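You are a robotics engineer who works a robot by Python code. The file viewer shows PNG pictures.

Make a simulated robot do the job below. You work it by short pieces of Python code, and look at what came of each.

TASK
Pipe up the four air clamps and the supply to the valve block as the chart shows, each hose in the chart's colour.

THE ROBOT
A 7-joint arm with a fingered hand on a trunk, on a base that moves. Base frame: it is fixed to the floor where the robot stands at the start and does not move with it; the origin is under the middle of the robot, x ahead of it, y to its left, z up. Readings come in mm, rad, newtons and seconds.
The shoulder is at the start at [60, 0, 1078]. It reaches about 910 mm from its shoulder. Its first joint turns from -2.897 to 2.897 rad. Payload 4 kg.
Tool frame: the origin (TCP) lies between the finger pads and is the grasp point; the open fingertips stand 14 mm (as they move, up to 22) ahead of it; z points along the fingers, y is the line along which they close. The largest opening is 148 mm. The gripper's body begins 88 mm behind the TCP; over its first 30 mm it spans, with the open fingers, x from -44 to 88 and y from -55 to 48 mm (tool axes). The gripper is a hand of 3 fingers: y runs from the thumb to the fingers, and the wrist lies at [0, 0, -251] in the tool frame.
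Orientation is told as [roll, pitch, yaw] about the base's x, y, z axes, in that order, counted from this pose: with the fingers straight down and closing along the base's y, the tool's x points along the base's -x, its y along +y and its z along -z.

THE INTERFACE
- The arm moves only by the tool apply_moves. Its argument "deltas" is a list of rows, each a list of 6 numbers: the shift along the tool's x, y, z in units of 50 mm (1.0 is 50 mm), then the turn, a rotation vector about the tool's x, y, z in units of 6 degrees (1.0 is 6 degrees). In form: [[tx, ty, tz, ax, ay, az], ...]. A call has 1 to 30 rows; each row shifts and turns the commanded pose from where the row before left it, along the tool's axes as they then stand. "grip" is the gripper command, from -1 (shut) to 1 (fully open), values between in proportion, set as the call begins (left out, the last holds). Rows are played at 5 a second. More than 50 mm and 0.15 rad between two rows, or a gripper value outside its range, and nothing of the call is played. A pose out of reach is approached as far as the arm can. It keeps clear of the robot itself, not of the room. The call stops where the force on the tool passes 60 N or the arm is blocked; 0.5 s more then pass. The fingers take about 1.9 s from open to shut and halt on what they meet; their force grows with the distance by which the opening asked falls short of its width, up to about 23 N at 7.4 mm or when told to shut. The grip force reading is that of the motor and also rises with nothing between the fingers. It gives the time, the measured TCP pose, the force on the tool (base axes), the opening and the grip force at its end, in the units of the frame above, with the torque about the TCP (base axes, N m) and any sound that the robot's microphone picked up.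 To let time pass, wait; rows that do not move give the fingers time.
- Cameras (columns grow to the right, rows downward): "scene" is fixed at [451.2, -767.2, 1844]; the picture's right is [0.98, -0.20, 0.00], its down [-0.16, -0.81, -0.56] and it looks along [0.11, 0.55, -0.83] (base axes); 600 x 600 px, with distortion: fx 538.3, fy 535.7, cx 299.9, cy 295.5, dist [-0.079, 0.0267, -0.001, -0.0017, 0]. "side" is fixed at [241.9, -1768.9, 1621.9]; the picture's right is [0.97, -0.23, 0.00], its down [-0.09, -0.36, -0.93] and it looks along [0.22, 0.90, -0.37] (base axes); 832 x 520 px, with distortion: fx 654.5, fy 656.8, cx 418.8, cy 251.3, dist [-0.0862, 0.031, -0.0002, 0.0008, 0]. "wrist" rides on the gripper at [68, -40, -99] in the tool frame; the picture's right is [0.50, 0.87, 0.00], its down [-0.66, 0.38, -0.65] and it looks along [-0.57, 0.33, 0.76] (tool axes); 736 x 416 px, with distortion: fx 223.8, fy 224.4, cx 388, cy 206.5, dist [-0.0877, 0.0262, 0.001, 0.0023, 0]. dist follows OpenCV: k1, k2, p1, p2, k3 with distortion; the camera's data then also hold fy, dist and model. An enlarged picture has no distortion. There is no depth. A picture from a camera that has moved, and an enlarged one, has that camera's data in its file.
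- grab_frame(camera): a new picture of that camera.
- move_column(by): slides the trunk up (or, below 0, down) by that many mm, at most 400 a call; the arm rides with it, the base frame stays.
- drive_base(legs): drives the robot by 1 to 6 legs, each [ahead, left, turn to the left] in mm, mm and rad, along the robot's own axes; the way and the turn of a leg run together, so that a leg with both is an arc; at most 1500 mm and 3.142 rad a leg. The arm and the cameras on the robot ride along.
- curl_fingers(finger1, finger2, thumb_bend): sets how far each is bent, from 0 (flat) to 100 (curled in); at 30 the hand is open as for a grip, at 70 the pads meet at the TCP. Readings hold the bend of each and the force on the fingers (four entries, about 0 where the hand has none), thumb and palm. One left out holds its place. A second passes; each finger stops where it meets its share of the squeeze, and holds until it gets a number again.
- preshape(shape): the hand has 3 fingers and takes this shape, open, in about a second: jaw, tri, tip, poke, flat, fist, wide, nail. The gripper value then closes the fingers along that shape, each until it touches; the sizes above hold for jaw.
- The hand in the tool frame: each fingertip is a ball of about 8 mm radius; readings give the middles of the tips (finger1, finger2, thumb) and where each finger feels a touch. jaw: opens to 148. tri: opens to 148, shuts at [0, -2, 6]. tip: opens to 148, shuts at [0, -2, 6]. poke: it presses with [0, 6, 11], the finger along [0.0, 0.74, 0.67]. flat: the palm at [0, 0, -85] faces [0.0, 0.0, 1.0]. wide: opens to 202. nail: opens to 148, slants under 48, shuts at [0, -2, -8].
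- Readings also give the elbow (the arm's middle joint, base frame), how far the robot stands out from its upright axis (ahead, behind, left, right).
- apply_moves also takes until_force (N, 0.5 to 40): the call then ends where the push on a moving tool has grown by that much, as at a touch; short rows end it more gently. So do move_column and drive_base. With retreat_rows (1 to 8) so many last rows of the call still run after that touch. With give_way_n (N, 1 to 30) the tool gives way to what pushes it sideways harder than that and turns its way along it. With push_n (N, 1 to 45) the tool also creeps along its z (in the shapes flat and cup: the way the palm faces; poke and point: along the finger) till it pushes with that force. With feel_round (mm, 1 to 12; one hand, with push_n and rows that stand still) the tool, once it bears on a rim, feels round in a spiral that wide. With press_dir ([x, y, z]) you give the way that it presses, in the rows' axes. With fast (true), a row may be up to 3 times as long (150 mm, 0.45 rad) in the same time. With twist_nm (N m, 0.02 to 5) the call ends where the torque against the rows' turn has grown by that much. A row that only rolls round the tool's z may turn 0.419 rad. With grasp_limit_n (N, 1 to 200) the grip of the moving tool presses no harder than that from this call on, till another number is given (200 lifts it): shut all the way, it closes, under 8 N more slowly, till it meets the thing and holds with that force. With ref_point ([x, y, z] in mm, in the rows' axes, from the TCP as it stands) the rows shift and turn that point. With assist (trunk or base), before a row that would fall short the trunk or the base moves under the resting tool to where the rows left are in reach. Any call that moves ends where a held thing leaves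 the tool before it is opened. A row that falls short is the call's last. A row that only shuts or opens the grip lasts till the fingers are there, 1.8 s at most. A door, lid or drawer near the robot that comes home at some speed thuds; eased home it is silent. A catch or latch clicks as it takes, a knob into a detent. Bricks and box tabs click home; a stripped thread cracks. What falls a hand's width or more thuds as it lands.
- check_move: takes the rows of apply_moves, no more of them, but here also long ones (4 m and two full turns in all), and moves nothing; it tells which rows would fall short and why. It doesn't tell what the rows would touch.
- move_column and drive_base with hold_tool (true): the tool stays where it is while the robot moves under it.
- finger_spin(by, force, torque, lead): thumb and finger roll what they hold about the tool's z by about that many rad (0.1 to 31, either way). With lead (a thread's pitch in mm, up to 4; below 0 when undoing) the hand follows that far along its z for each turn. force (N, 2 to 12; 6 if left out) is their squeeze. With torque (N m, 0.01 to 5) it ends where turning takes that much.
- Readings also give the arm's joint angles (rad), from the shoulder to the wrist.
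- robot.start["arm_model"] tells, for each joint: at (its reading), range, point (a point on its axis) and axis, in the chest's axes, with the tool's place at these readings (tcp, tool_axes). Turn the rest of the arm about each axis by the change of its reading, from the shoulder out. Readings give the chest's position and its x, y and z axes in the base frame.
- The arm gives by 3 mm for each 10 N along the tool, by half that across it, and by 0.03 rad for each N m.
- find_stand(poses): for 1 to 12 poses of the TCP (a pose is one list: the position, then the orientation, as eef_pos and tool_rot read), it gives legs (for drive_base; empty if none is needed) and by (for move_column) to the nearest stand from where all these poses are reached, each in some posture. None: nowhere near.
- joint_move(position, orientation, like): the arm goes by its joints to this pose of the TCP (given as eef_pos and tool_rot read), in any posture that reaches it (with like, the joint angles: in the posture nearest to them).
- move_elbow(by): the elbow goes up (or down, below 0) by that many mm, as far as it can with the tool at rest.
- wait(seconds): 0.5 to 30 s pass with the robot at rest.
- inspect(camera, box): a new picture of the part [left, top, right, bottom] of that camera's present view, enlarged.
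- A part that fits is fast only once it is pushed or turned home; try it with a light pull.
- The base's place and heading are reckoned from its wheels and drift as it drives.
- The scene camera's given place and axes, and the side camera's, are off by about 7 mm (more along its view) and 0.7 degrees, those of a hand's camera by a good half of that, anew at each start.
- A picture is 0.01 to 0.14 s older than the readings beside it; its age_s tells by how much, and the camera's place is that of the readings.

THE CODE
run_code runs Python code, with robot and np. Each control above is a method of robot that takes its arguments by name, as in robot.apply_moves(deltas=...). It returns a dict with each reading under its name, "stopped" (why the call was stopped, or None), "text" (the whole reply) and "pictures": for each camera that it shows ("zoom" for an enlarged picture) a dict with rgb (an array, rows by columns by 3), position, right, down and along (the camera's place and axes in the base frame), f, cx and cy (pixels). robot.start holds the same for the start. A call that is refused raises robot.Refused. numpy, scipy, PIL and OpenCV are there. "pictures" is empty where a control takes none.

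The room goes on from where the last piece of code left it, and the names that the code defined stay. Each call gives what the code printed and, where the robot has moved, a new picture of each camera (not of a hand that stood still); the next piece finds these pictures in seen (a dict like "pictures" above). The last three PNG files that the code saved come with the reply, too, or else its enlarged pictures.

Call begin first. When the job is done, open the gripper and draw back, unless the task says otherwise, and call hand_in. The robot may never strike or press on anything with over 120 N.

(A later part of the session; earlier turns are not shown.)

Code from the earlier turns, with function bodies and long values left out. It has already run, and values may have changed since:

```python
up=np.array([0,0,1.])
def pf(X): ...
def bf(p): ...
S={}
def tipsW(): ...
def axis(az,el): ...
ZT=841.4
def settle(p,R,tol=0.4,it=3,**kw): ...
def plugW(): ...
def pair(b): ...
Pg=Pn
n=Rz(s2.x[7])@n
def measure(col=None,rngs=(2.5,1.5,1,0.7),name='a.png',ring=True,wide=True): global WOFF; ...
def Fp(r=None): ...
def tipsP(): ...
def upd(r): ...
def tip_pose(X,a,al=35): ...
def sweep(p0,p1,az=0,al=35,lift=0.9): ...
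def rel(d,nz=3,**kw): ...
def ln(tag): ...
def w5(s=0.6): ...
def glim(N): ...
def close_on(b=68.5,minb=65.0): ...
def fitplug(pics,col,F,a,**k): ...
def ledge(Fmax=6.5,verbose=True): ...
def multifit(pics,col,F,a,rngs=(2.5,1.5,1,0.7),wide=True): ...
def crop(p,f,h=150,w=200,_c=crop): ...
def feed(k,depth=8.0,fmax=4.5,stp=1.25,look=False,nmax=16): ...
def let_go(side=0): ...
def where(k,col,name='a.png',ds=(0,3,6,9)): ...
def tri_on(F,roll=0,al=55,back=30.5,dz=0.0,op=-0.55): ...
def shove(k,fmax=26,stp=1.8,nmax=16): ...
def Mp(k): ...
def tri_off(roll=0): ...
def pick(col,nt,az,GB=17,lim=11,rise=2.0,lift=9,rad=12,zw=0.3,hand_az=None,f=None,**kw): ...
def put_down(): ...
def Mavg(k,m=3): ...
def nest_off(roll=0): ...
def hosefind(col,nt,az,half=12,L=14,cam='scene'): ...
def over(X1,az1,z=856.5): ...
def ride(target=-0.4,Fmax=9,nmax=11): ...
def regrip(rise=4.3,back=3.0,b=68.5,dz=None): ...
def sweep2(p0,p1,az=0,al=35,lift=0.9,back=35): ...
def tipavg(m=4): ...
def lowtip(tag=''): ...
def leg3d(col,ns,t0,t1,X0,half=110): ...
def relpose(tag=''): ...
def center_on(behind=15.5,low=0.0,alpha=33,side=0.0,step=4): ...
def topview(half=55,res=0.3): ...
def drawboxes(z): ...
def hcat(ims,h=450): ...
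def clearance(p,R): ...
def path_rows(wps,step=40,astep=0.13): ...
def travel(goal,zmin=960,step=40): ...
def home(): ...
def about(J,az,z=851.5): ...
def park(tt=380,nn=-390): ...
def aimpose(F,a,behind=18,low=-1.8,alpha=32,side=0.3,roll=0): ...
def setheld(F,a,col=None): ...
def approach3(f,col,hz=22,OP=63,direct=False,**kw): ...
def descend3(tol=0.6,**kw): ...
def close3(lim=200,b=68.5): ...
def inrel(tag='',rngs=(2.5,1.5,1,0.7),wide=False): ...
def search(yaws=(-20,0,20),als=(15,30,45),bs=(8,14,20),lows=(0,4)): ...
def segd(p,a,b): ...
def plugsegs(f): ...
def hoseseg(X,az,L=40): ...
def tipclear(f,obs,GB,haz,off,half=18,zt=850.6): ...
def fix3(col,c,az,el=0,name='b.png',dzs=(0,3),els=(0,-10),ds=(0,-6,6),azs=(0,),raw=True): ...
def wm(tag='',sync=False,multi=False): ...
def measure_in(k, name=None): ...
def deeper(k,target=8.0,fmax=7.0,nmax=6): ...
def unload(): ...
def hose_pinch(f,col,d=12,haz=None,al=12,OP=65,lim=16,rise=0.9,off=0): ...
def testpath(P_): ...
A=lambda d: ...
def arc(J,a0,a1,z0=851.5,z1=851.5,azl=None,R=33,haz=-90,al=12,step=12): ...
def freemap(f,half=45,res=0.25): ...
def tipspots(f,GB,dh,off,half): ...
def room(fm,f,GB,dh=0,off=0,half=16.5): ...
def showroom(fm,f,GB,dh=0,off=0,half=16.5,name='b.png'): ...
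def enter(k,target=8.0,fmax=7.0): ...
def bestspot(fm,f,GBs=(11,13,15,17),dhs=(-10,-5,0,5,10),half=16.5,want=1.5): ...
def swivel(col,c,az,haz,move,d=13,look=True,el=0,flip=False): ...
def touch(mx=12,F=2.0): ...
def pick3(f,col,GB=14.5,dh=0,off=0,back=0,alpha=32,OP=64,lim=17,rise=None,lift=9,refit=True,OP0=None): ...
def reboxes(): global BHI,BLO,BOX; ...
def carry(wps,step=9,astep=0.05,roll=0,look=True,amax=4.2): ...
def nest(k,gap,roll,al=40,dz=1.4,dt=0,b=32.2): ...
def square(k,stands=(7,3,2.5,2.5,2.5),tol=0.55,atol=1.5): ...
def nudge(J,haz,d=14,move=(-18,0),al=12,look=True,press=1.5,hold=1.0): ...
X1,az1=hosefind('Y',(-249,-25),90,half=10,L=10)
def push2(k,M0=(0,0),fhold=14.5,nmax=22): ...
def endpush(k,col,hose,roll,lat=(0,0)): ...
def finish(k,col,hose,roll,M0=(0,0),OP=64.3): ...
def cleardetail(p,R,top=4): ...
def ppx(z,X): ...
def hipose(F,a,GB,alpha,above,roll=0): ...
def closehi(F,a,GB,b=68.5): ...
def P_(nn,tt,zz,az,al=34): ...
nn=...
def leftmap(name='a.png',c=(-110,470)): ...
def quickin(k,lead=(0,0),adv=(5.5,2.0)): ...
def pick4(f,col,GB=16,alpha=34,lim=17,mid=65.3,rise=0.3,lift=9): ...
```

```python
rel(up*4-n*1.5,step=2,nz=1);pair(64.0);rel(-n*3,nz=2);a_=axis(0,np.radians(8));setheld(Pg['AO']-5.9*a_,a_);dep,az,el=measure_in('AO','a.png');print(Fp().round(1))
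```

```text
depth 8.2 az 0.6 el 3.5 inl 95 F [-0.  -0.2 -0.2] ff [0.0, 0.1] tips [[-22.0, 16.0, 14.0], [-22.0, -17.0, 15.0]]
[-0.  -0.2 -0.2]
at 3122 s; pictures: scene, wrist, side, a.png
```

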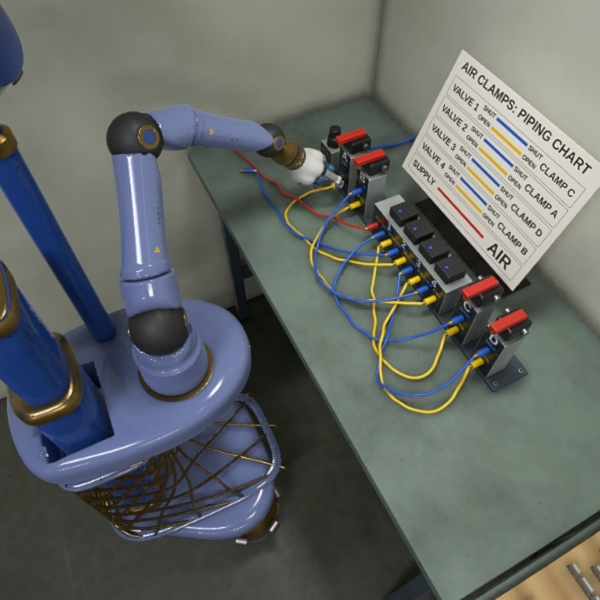

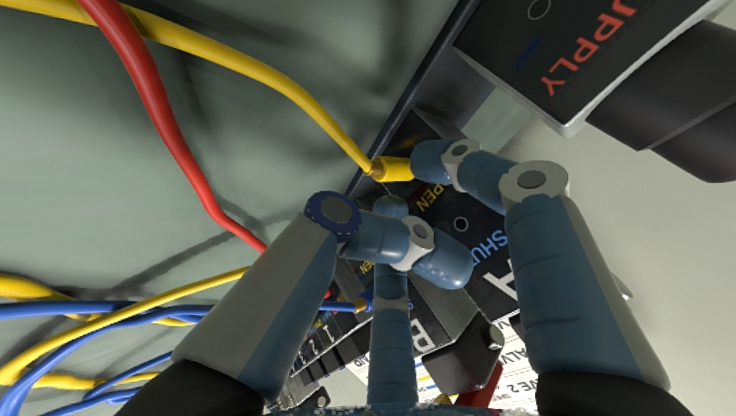

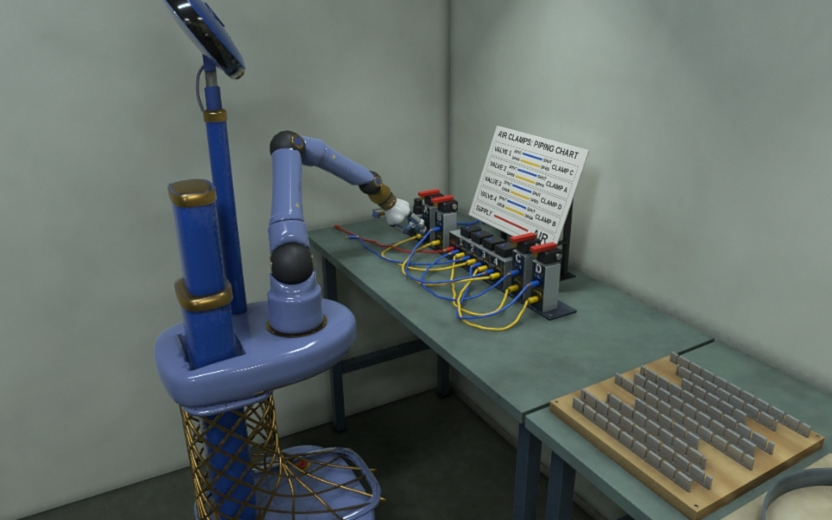

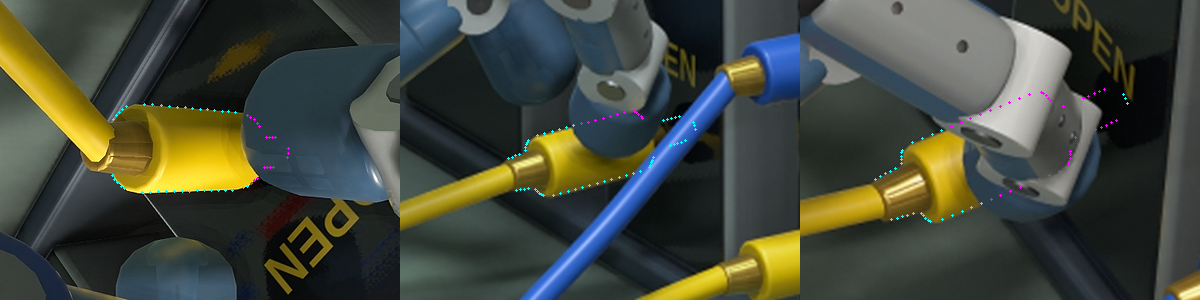

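```python
F,a=plugW();nest('AO',13.9-dep,0,dz=-2.2,dt=0.3,b=33.2)
if min(S['r']['finger forces'][:2])<3: pair(70);rel(up*0.001,nz=2)
setheld(F,a);dep,az,el=measure_in('AO','a.png')
```

```text
nest tips [[-37.9, 8.7, -4.6], [-37.4, -9.8, -4.3]] F [ 2.7 -0.1  1.1] ff [5.3, 6.3]
   depth 8.5 az -1.5 el 2.9 inl 52 F [ 2.7 -0.1  1.1] ff [5.3, 6.3] tips [[-38.0, 9.0, -5.0], [-37.0, -10.0, -4.0]]
at 3126 s; pictures: scene, wrist, side, a.png
```

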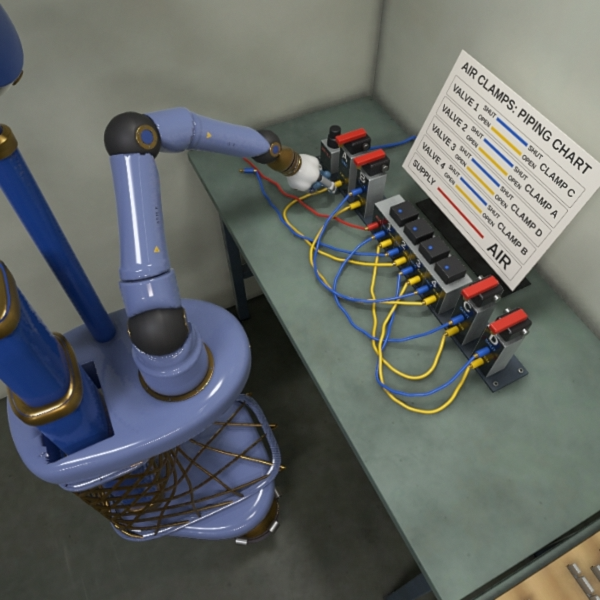

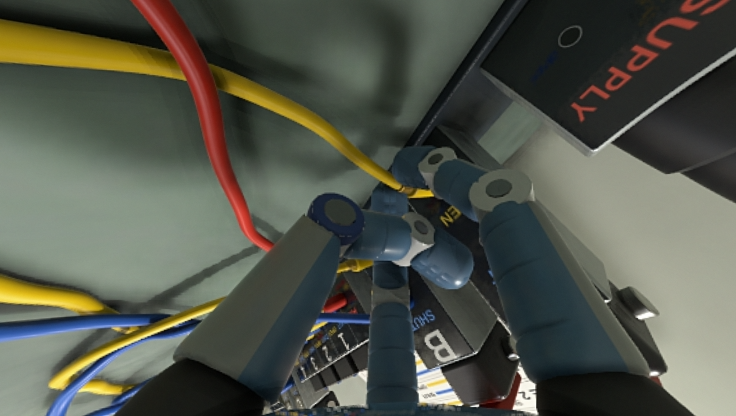

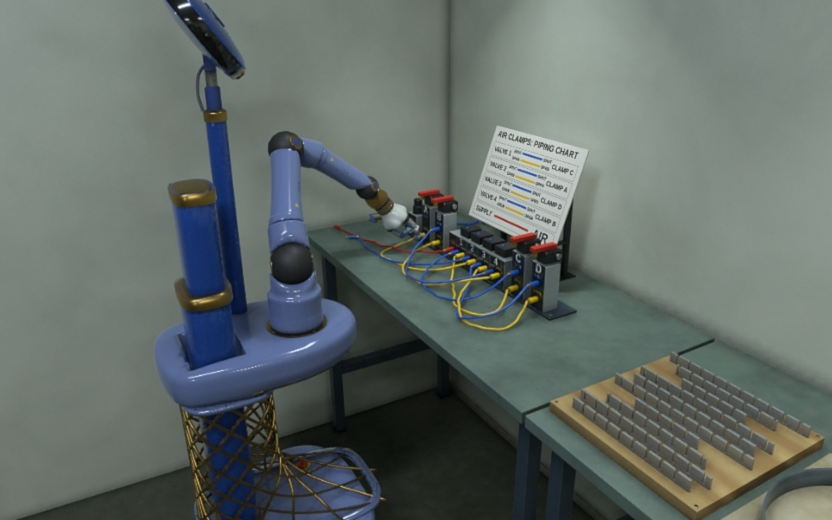

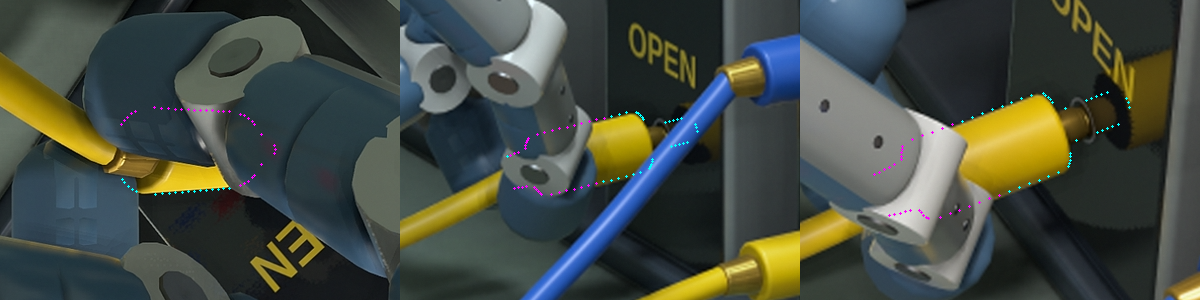

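```python
rel(n*1.5+up*1.2,nz=2);print(Fp().round(1));endpush('AO','Y','Y1',0,(-0.4,1.2))
```

```text
[ 0.2 -1.2  0.2]
  x 1.8 F [-1.6  0.1 -0. ] Merr [-10. -11.] tips [[-37.0, 9.0, -4.0], [-37.0, -9.0, -3.0]] ff [6.0, 7.6]
  x 3.6 F [-5.  -0.9 -0.3] Merr [-53.  -3.] tips [[-37.0, 10.0, -3.0], [-37.0, -9.0, -2.0]] ff [5.2, 9.0]
  x 5.4 F [-6.  -0.4 -0.2] Merr [ 22. -15.] tips [[-35.0, 9.0, -3.0], [-36.0, -9.0, -4.0]] ff [5.9, 9.3]
  x 7.2 F [-9.3 -1.3 -0.4] Merr [ -1. -53.] tips [[-34.0, 10.0, -1.0], [-36.0, -8.0, -2.0]] ff [6.2, 10.7]
  x 9.0 F [-9.5 -1.2 -0.2] Merr [19. 10.] tips [[-34.0, 10.0, -3.0], [-35.0, -10.0, -2.0]] ff [5.6, 9.7]
  x 10.8 F [-12.6  -2.4  -0.6] Merr [12. 12.] tips [[-33.0, 11.0, -5.0], [-34.0, -8.0, -4.0]] ff [6.9, 11.8]
  !! heard snap at 3137.2
  x 11.7 F [-10.9  -0.8  -0.9] Merr [23. 74.] tips [[-31.0, 9.0, -1.0], [-32.0, -11.0, -1.0]] ff [6.4, 7.9]
  x 13.5 F [-10.2  -0.3  -1.1] Merr [-26.  14.] tips [[-30.0, 9.0, -2.0], [-30.0, -11.0, -2.0]] ff [7.0, 8.5]
  x 15.3 F [-13.5  -1.5  -0.8] Merr [  6. -12.] tips [[-30.0, 9.0, -1.0], [-29.0, -10.0, -1.0]] ff [7.8, 10.1]
True
AO F [  0.5 290.2 879.4] az/el [-2.   0.7] [56, 48] 81 0.16
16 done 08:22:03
at 3148 s; pictures: scene, wrist, side, a.png, map.png
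```

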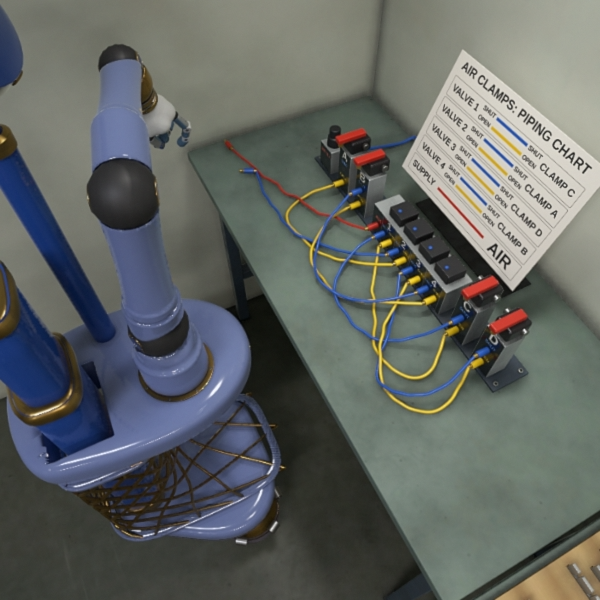

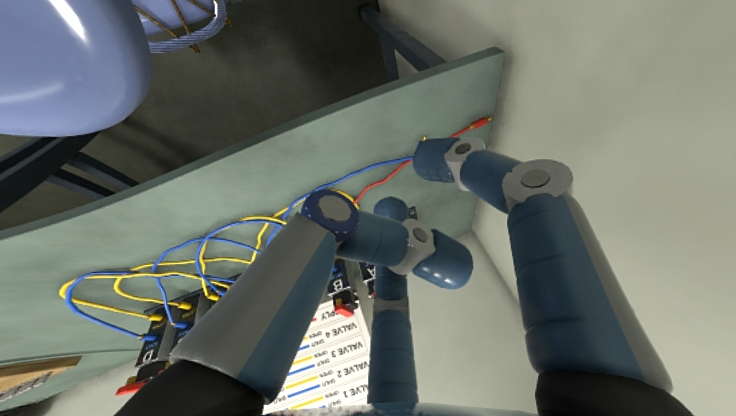

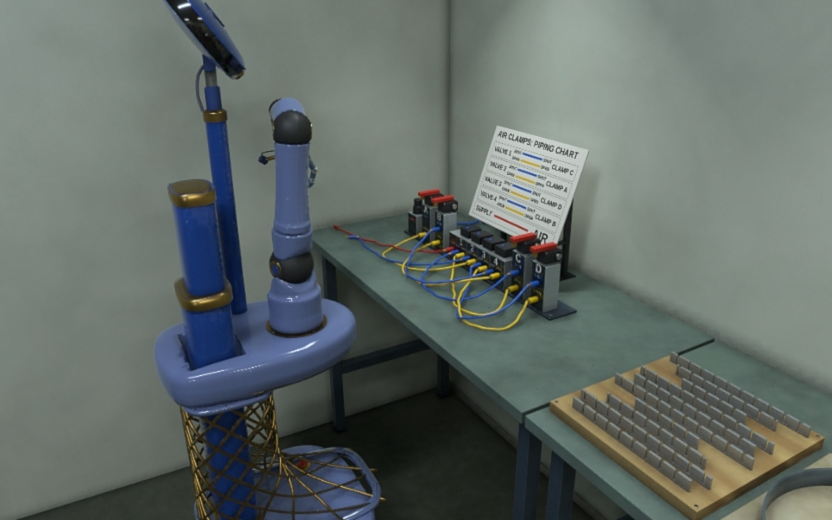

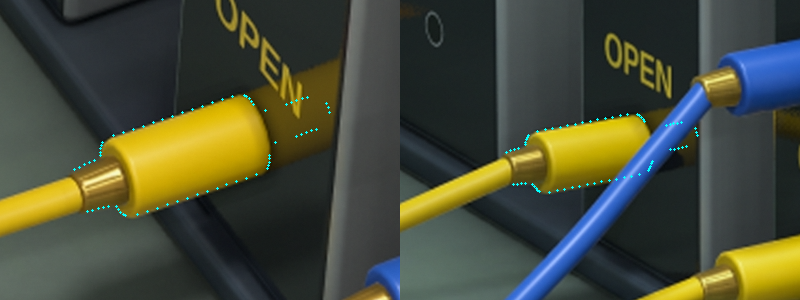

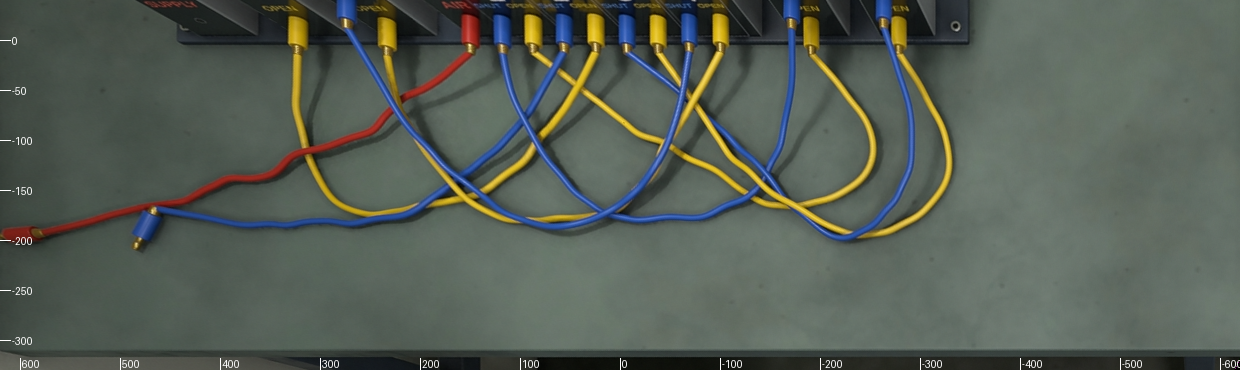

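```python
X1,az1=hosefind('B',(-178,415),82,half=9,L=9);X2,az2=hosefind('R',(-142,415),110,half=9,L=9)
nn=0.5*(pf(X1)[0]+pf(X2)[0]);print(nn)
sweep((nn,417),(-255,420),az=0,al=30);park();leftmap(c=(-150,470))
```

```text
hose at [-177.1  414.9  844.2] az 78.5 9 res 0.07
Traceback (most recent call last):
  File "code308", line 1, in <module>
    X1,az1=hosefind('B',(-178,415),82,half=9,L=9);X2,az2=hosefind('R',(-142,415),110,half=9,L=9)
                                                         ~~~~~~~~^^^^^^^^^^^^^^^^^^^^^^^^^^^^^^^
IndexError: too many indices for array: array is 1-dimensional, but 2 were indexed
at 3148 s; pictures: 5443_zoom.png, 5444_zoom.png
```

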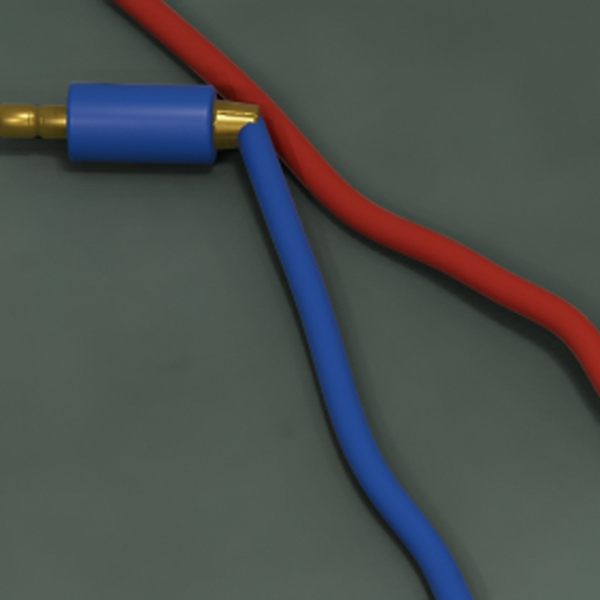

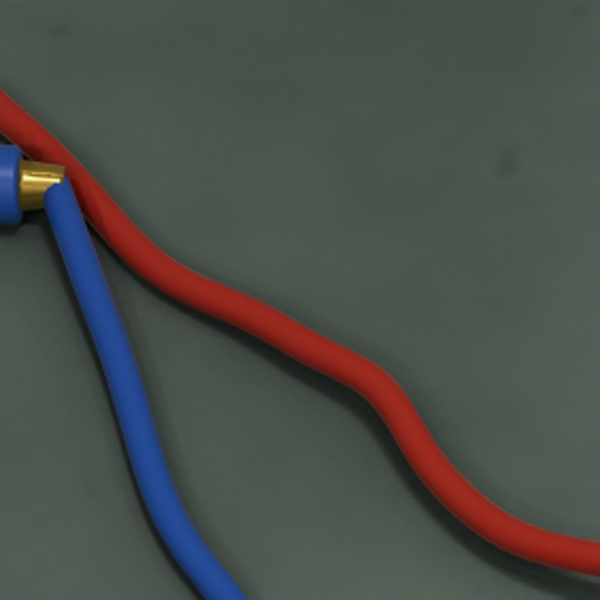

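```python
sweep((-161.5,408),(-255,415),az=0,al=30);park();leftmap(c=(-150,470))
```

```text
touch at 851.4 [-0.6 -0.2  2.1]
swept to [-162.6  407.2  851.4] [0.  0.8 0.3] stopped in row 2: the held thing left the tool; the commanded pose is now the measured one
at 3161 s; pictures: scene, wrist, side, a.png
```

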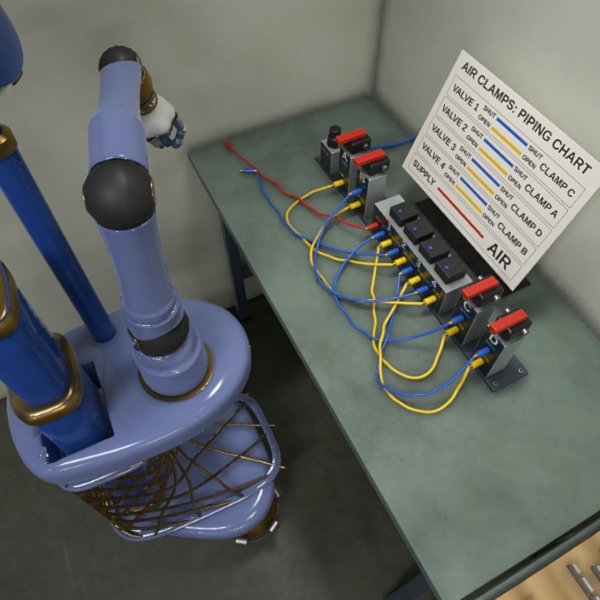

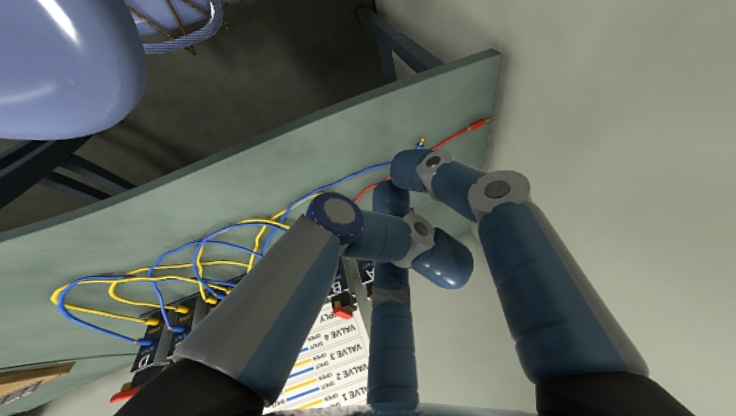

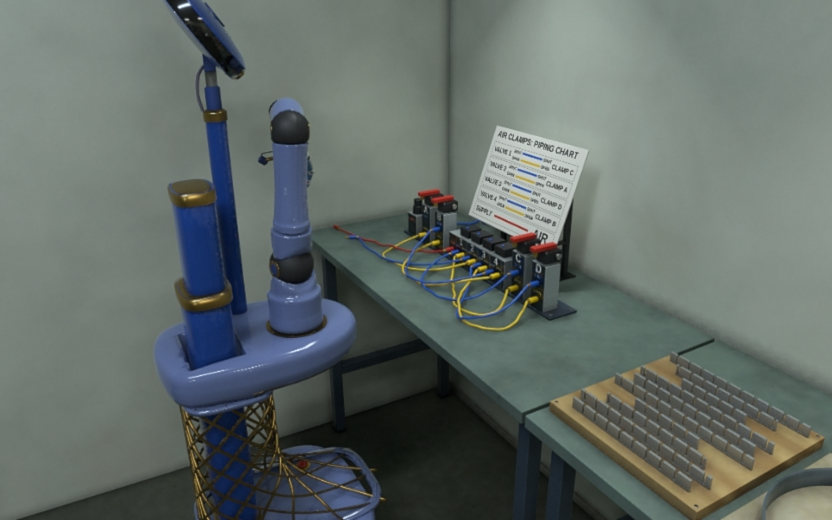

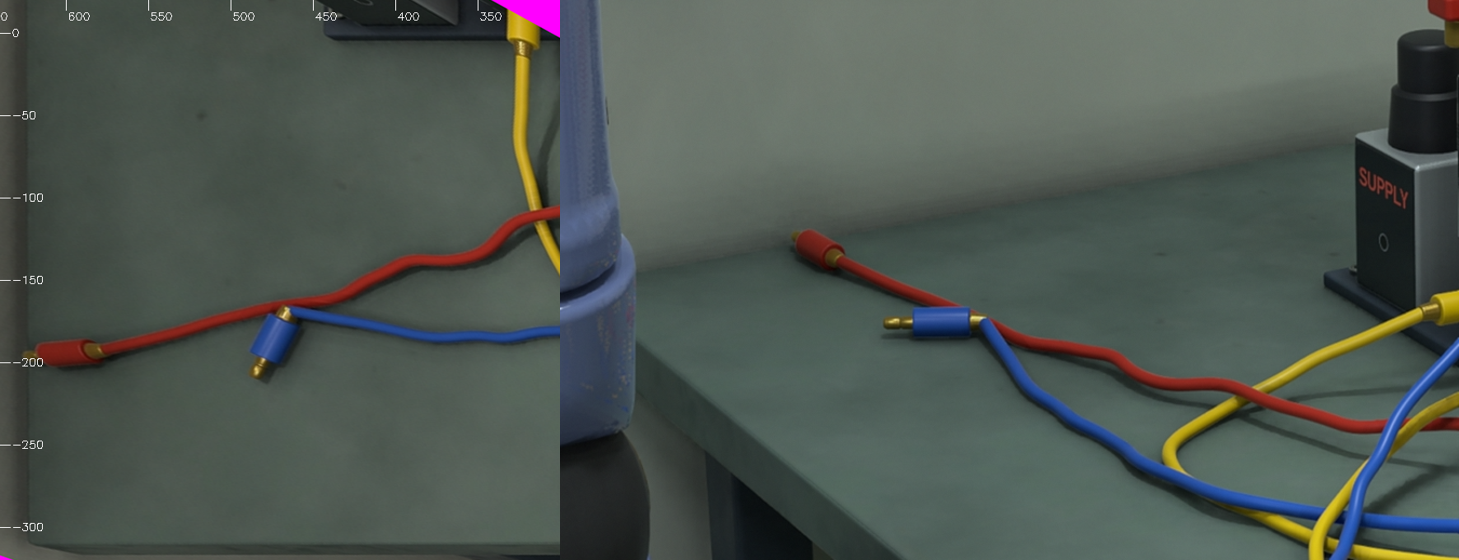

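```python
def sweep(p0,p1,az=0,al=35,lift=0.9):
    a=axis(np.radians(az),0);pair(70);X0=bf([*p0,ZT+10.2]);X1=bf([*p1,ZT+10.2]);d=(X1-X0)/np.linalg.norm(X1-X0)
    travel(tip_pose(X0+up*25,a,al));settle(*tip_pose(X0+up*16,a,al),tol=0.8,it=2)
    r=upd(robot.apply_moves(deltas=path_rows([tip_pose(X0-up*3,a,al)],step=1.5),until_force=2));zt=tipsW()[:2,2].mean();print('touch at',round(zt,1),Fp().round(1))
    pe=S['p']+up*lift+X1-X0;wps=[(S['p']+up*lift,None),(pe,None)]
    for i in range(3):
        r=upd(robot.apply_moves(deltas=path_rows(wps,step=max(4,np.linalg.norm(X1-X0)/24)),until_force=8));print('swept to',tipsP().round(1),Fp().round(1),r['stopped'] or '')
        if 'held thing' not in (r['stopped'] or ''): break
        wps=wps[1:]
    rel(up*35-d*2,step=15,nz=0)
sweep((-161.5,408),(-255,415),az=0,al=30);park();leftmap(c=(-150,470))
```

```text
touch at 850.4 [-0.1 -0.6  1. ]
swept to [-256.6  412.3  853.2] [ 0.6 -1.3  1.3]
at 3179 s; pictures: scene, wrist, side, a.png
```

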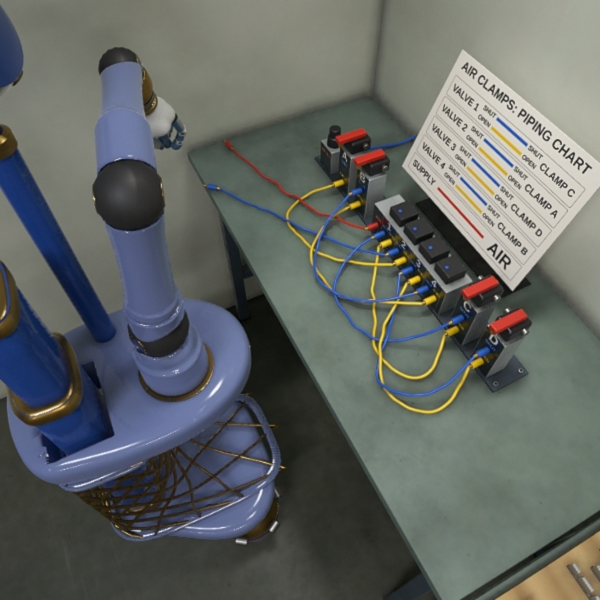

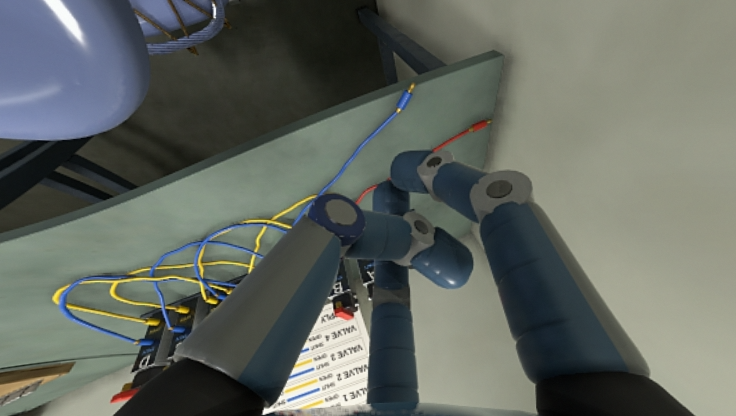

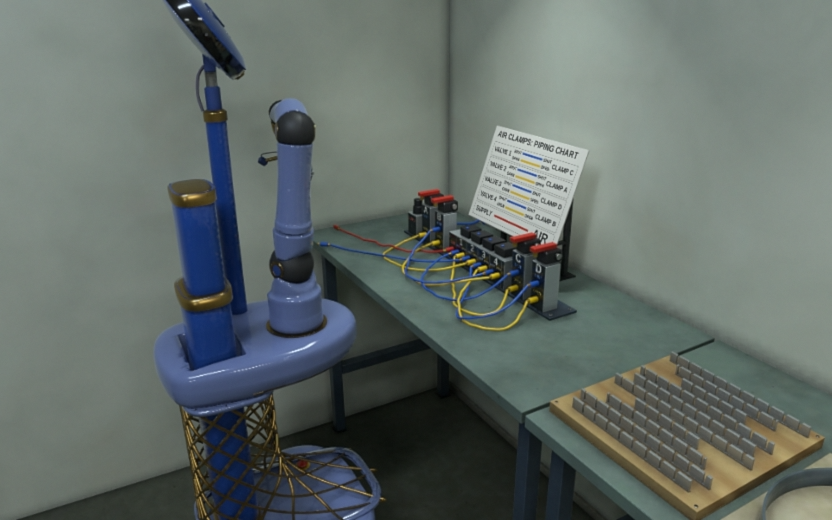

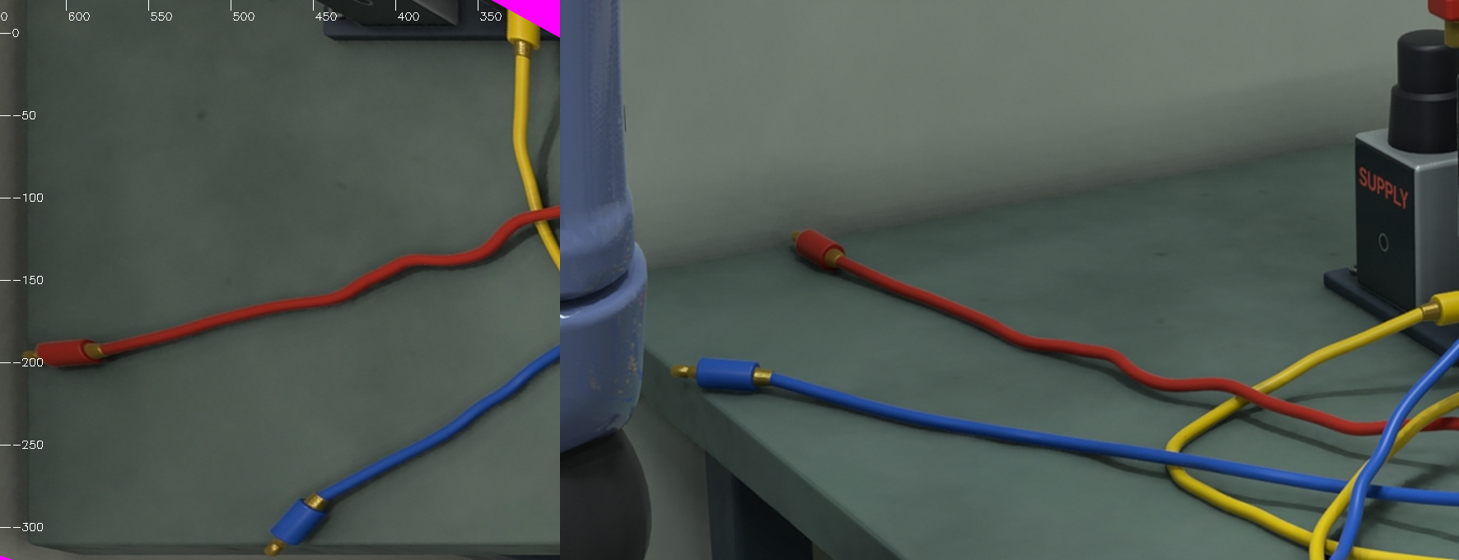

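```python
J=swivel('B',(-298,457),135,122,move=np.array([22,8]),d=13);print(J);park();leftmap('b.png',c=(-150,470))
```

```text
fix3 F [-306.5  464.9  846.7] az/el [137.1  -0.3] [70, 71] 131 0.15
   centre [-297.   456.1  846.8]
hose at [-270.7  423.9  844.2] az 117.7 9 res 0.05
down [[-282.4, 428.0, 852.4], [-269.2, 435.5, 851.8]] [0.1 0.4 1.1] stopped in row 15: t
   end F [-0.5  0.4  2. ]
[-257.97245962  449.61163853]
at 3199 s; pictures: scene, wrist, side, a.png, b.png
```

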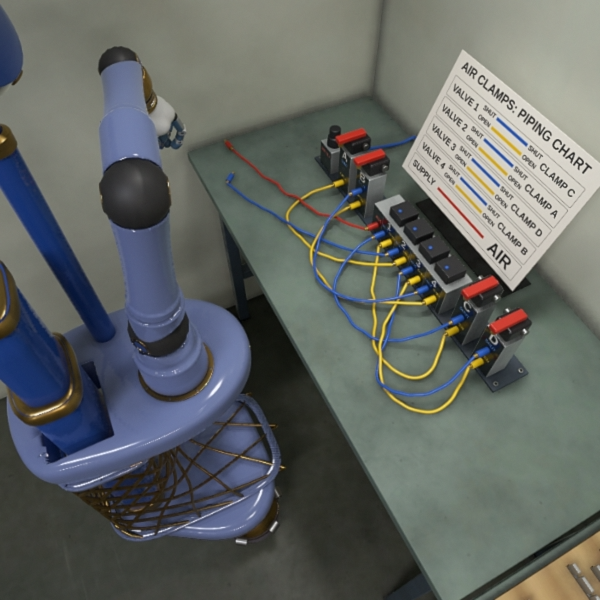

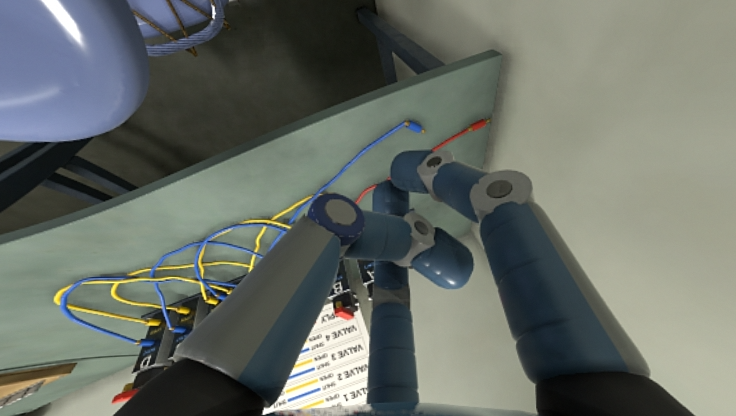

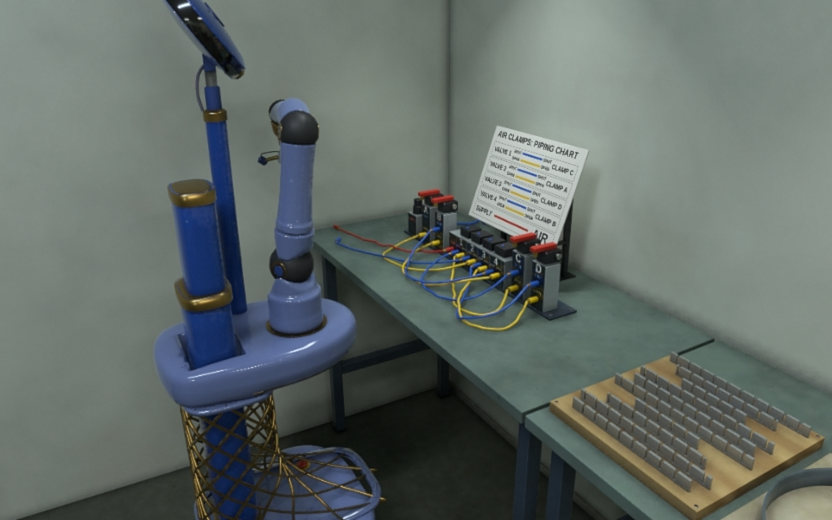

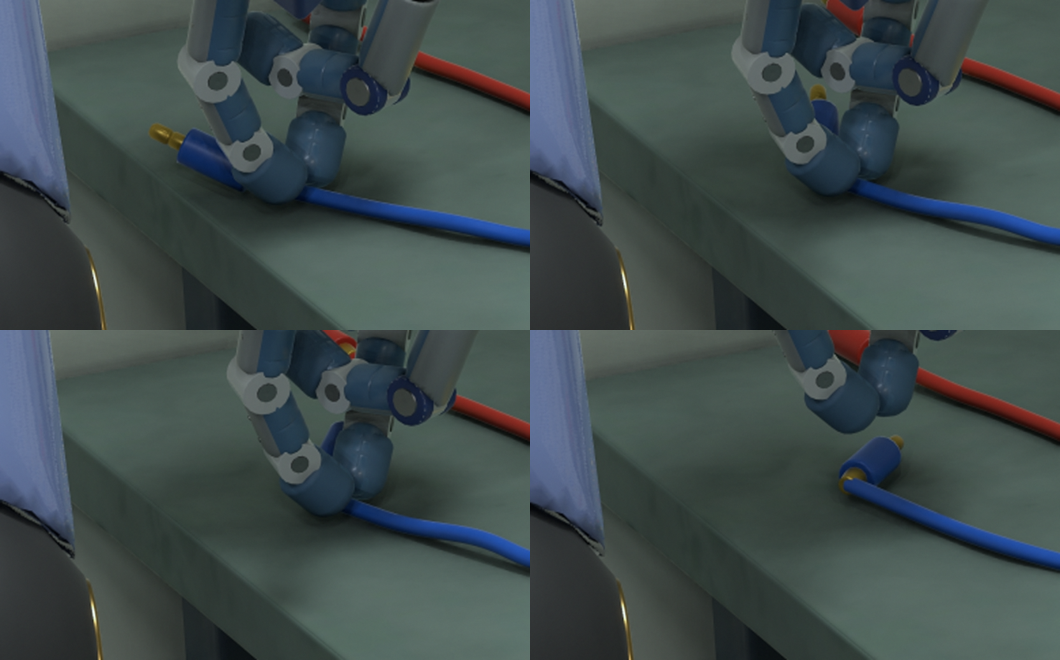

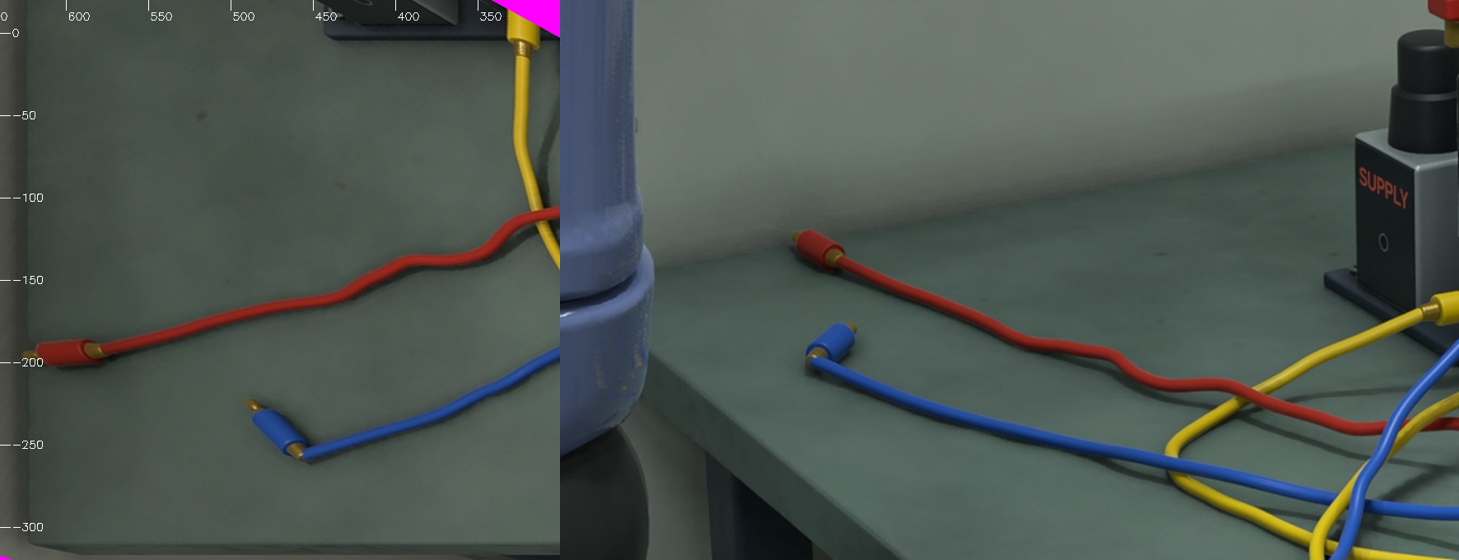

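```python
f=fix3('B',[-243,469,848],45,dzs=(0,),els=(0,),name=None)
pick4(f,'B',GB=16.5,alpha=38);carry([(-200,478,862,30)],amax=4);f=measure(name='a.png')
```

```text
fix3 F [-233.9  476.7  846.6] az/el [44.6  0.8] [59, 44] 86 0.12
   centre [-243.1  467.6  846.4]
   above inl 115 [52, 45, 34] behind 17.3 side 1.3 low 22.3 yaw 0.0 alpha 38.3
   refit d [-0.5 -2.3  1.5] [ 0.  -0.3]
touch [[-256.4, 475.7, 850.3], [-232.3, 451.6, 850.8]] [-0.  -0.2  3.3] stopped in row 8: th
mid [65.0, 66.0] [0.0, 2.5] gap 29.0 [-246.4  463.5  850.6] [ 0.3 -0.   0.8]
touch [[-255.8, 475.8, 851.7], [-231.6, 456.2, 851.0]] [-0.1 -0.4  3.6] stopped in row 3: th
closed [66.0, 65.0] ff [4.3, 3.6] gap 27.4 F [-0.6 -0.2  6.3] [-245.5  464.2  850.7]

held behind 12.4 above 1.9 yaw 2.3 alpha 39.5 inl 26 c [-1.  6.  7.] gap 22.7 ff [6.9, 6.8] F [-1.  -0.1  0. ]
[-200, 478, 862, 30] behind 12.1 above 2.9 yaw 0.0 alpha 40.6 inl 27 c [-1.  7.  6.] gap 23.2 ff [6.7, 6.9] F [ 0.6 -0.4  1. ]
held F [-197.   479.4  860.6] az/el [29.9  0.7] [28, 24, 24] 65 0.13
   tip [-184.9  486.3  860.8] yaw/alpha [ 2.4 38.5] pinch behind 13.7 side -1.7 above 5.0 woff [0. 0. 0.]
at 3218 s; pictures: scene, wrist, side, a.png
```

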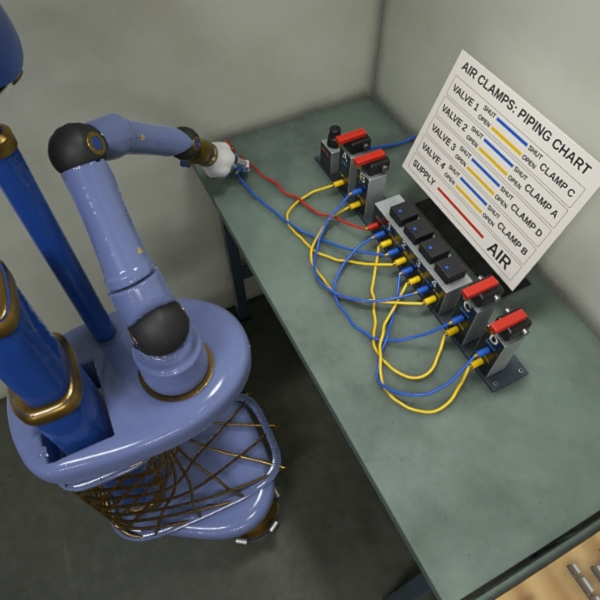

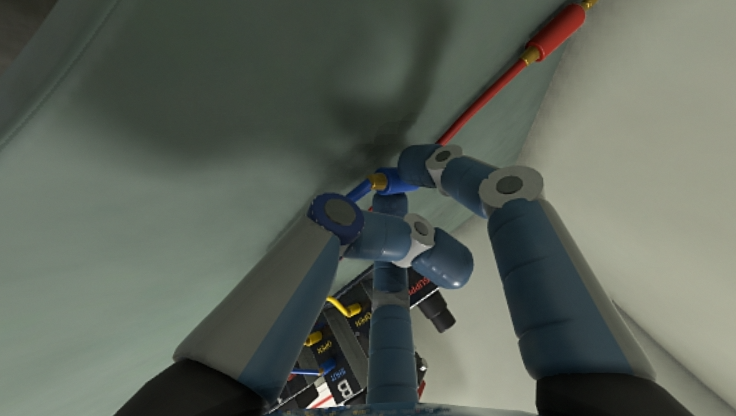

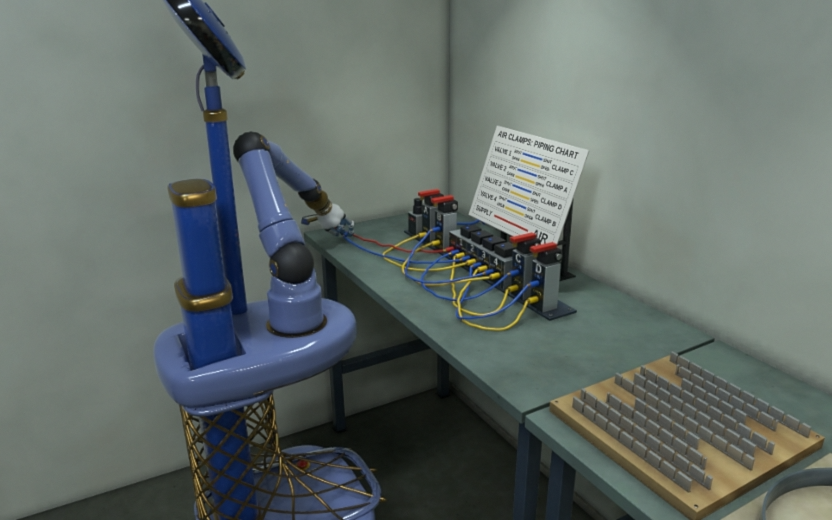

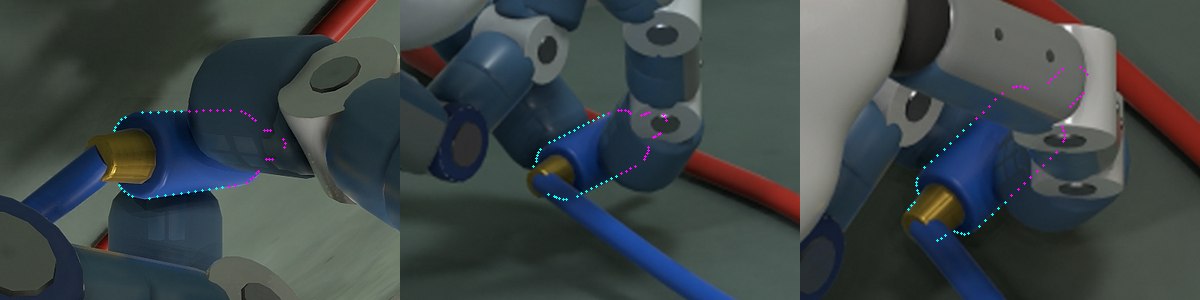

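```python
carry([(-165,478,864,20),(-140.5,475,859,12)],amax=5)
f=measure(name=None);F,a=plugW();d=bf([-139.5,475,0])-F;d[2]=0;rel(d,nz=1)
r=upd(robot.apply_moves(deltas=path_rows([(S['p']-up*7,None)],step=1.2),until_force=1.0));print(r['stopped'],Fp().round(1),pf(plugW()[0]).round(1))
S['holding']=False;pair(63.5);rel(up*30,step=8,nz=0);park()
f=fix3('B',[-152,472,851],12,el=-10,dzs=(0,),els=(0,-6,8),name='a.png')
```

```text
[-165, 478, 864, 20] behind 12.2 above 2.8 yaw 2.7 alpha 39.7 inl 26 c [-1.  7.  6.] gap 23.2 ff [6.7, 6.6] F [-0.4  0.7 -0.1]
[-140, 475, 859, 12] behind 11.9 above 3.0 yaw -1.5 alpha 41.4 inl 30 c [-1.  7.  6.] gap 23.2 ff [6.6, 6.7] F [-0.5 -0.2  0.3]
held F [-139.3  475.7  856.5] az/el [11.5  1.3] [20, 21, 25] 55 0.09
   tip [-125.5  478.5  856.8] yaw/alpha [ 2.3 38.1] pinch behind 12.8 side -0.4 above 6.3 woff [0. 0. 0.]
None [ 0.2  0.3 -0.1] [-139.2  472.4  848.9]
fix3 F [-137.2  475.   847. ] az/el [10.9 -6. ] [63, 56] 112 0.08
   centre [-149.9  472.6  848.3]
at 3228 s; pictures: scene, wrist, side, a.png
```

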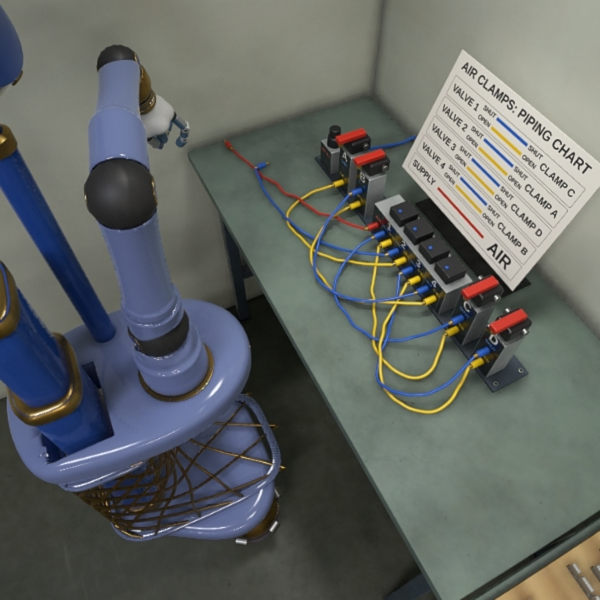

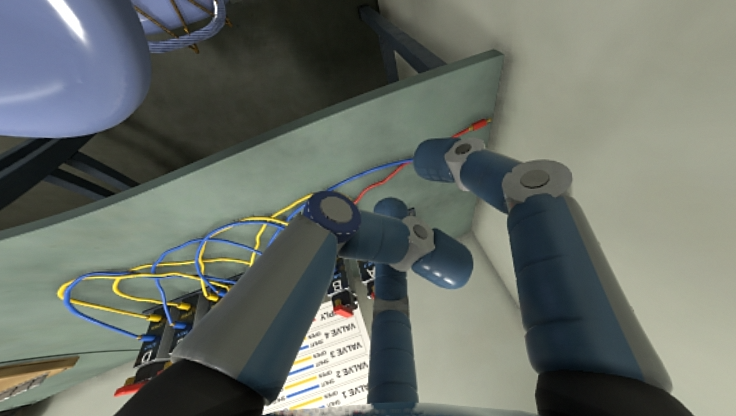

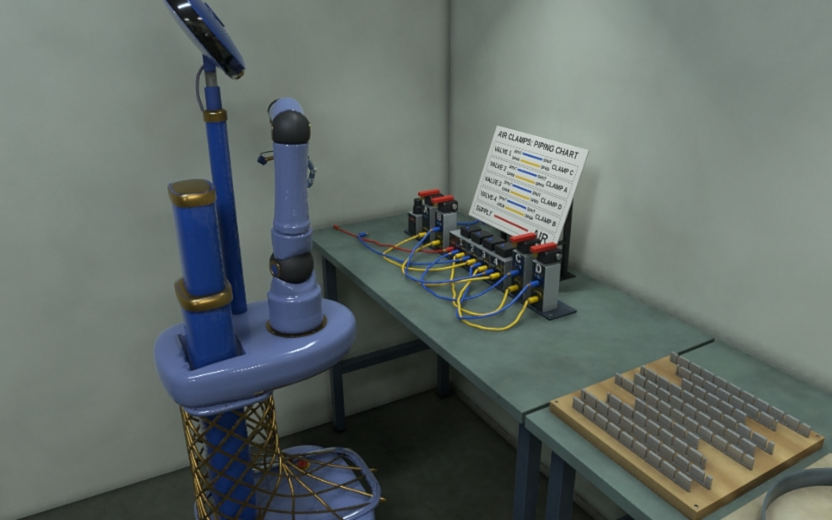

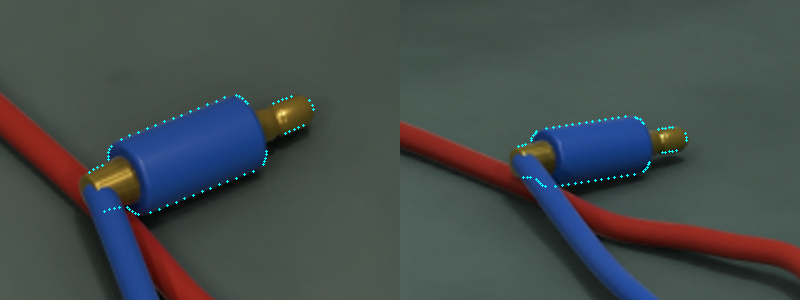

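```python
fm=freemap(f);print(room(fm,f,16,0,0,16.5))
pick3(f,'B',alpha=39,rise=1.3,GB=16.5,dh=0,off=0);f=measure(name='a.png')
```

```text
[-6.7, 3.4]
   above inl 148 [55, 56, 46] behind 18.9 side 0.9 low 24.9 yaw -0.6 alpha 39.1
   refit d [-0.6 -0.4  0.7] [-0.4  0.2]
touch [[-154.0, 489.5, 851.4], [-149.2, 457.6, 849.8]] [-0.8 -0.6  1.6] stopped in row 9: th
rise 1.3 bend [67.0, 66.0] ff [8.0, 8.5] gap 25.4 F [0.4 0.2 2.8]
held behind 17.4 above 0.4 yaw 2.9 alpha 37.7 inl 31 c [0. 6. 7.] gap 24.3 ff [7.6, 7.8] F [ 0.1 -0.1  1.2]
held F [-138.6  478.2  853.7] az/el [13.4 -5.3] [31, 19, 21] 62 0.09
   tip [-125.   481.4  852.4] yaw/alpha [ 2.3 38. ] pinch behind 17.9 side -0.3 above 2.0 woff [0. 0. 0.]
at 3241 s; pictures: scene, wrist, side, a.png
```

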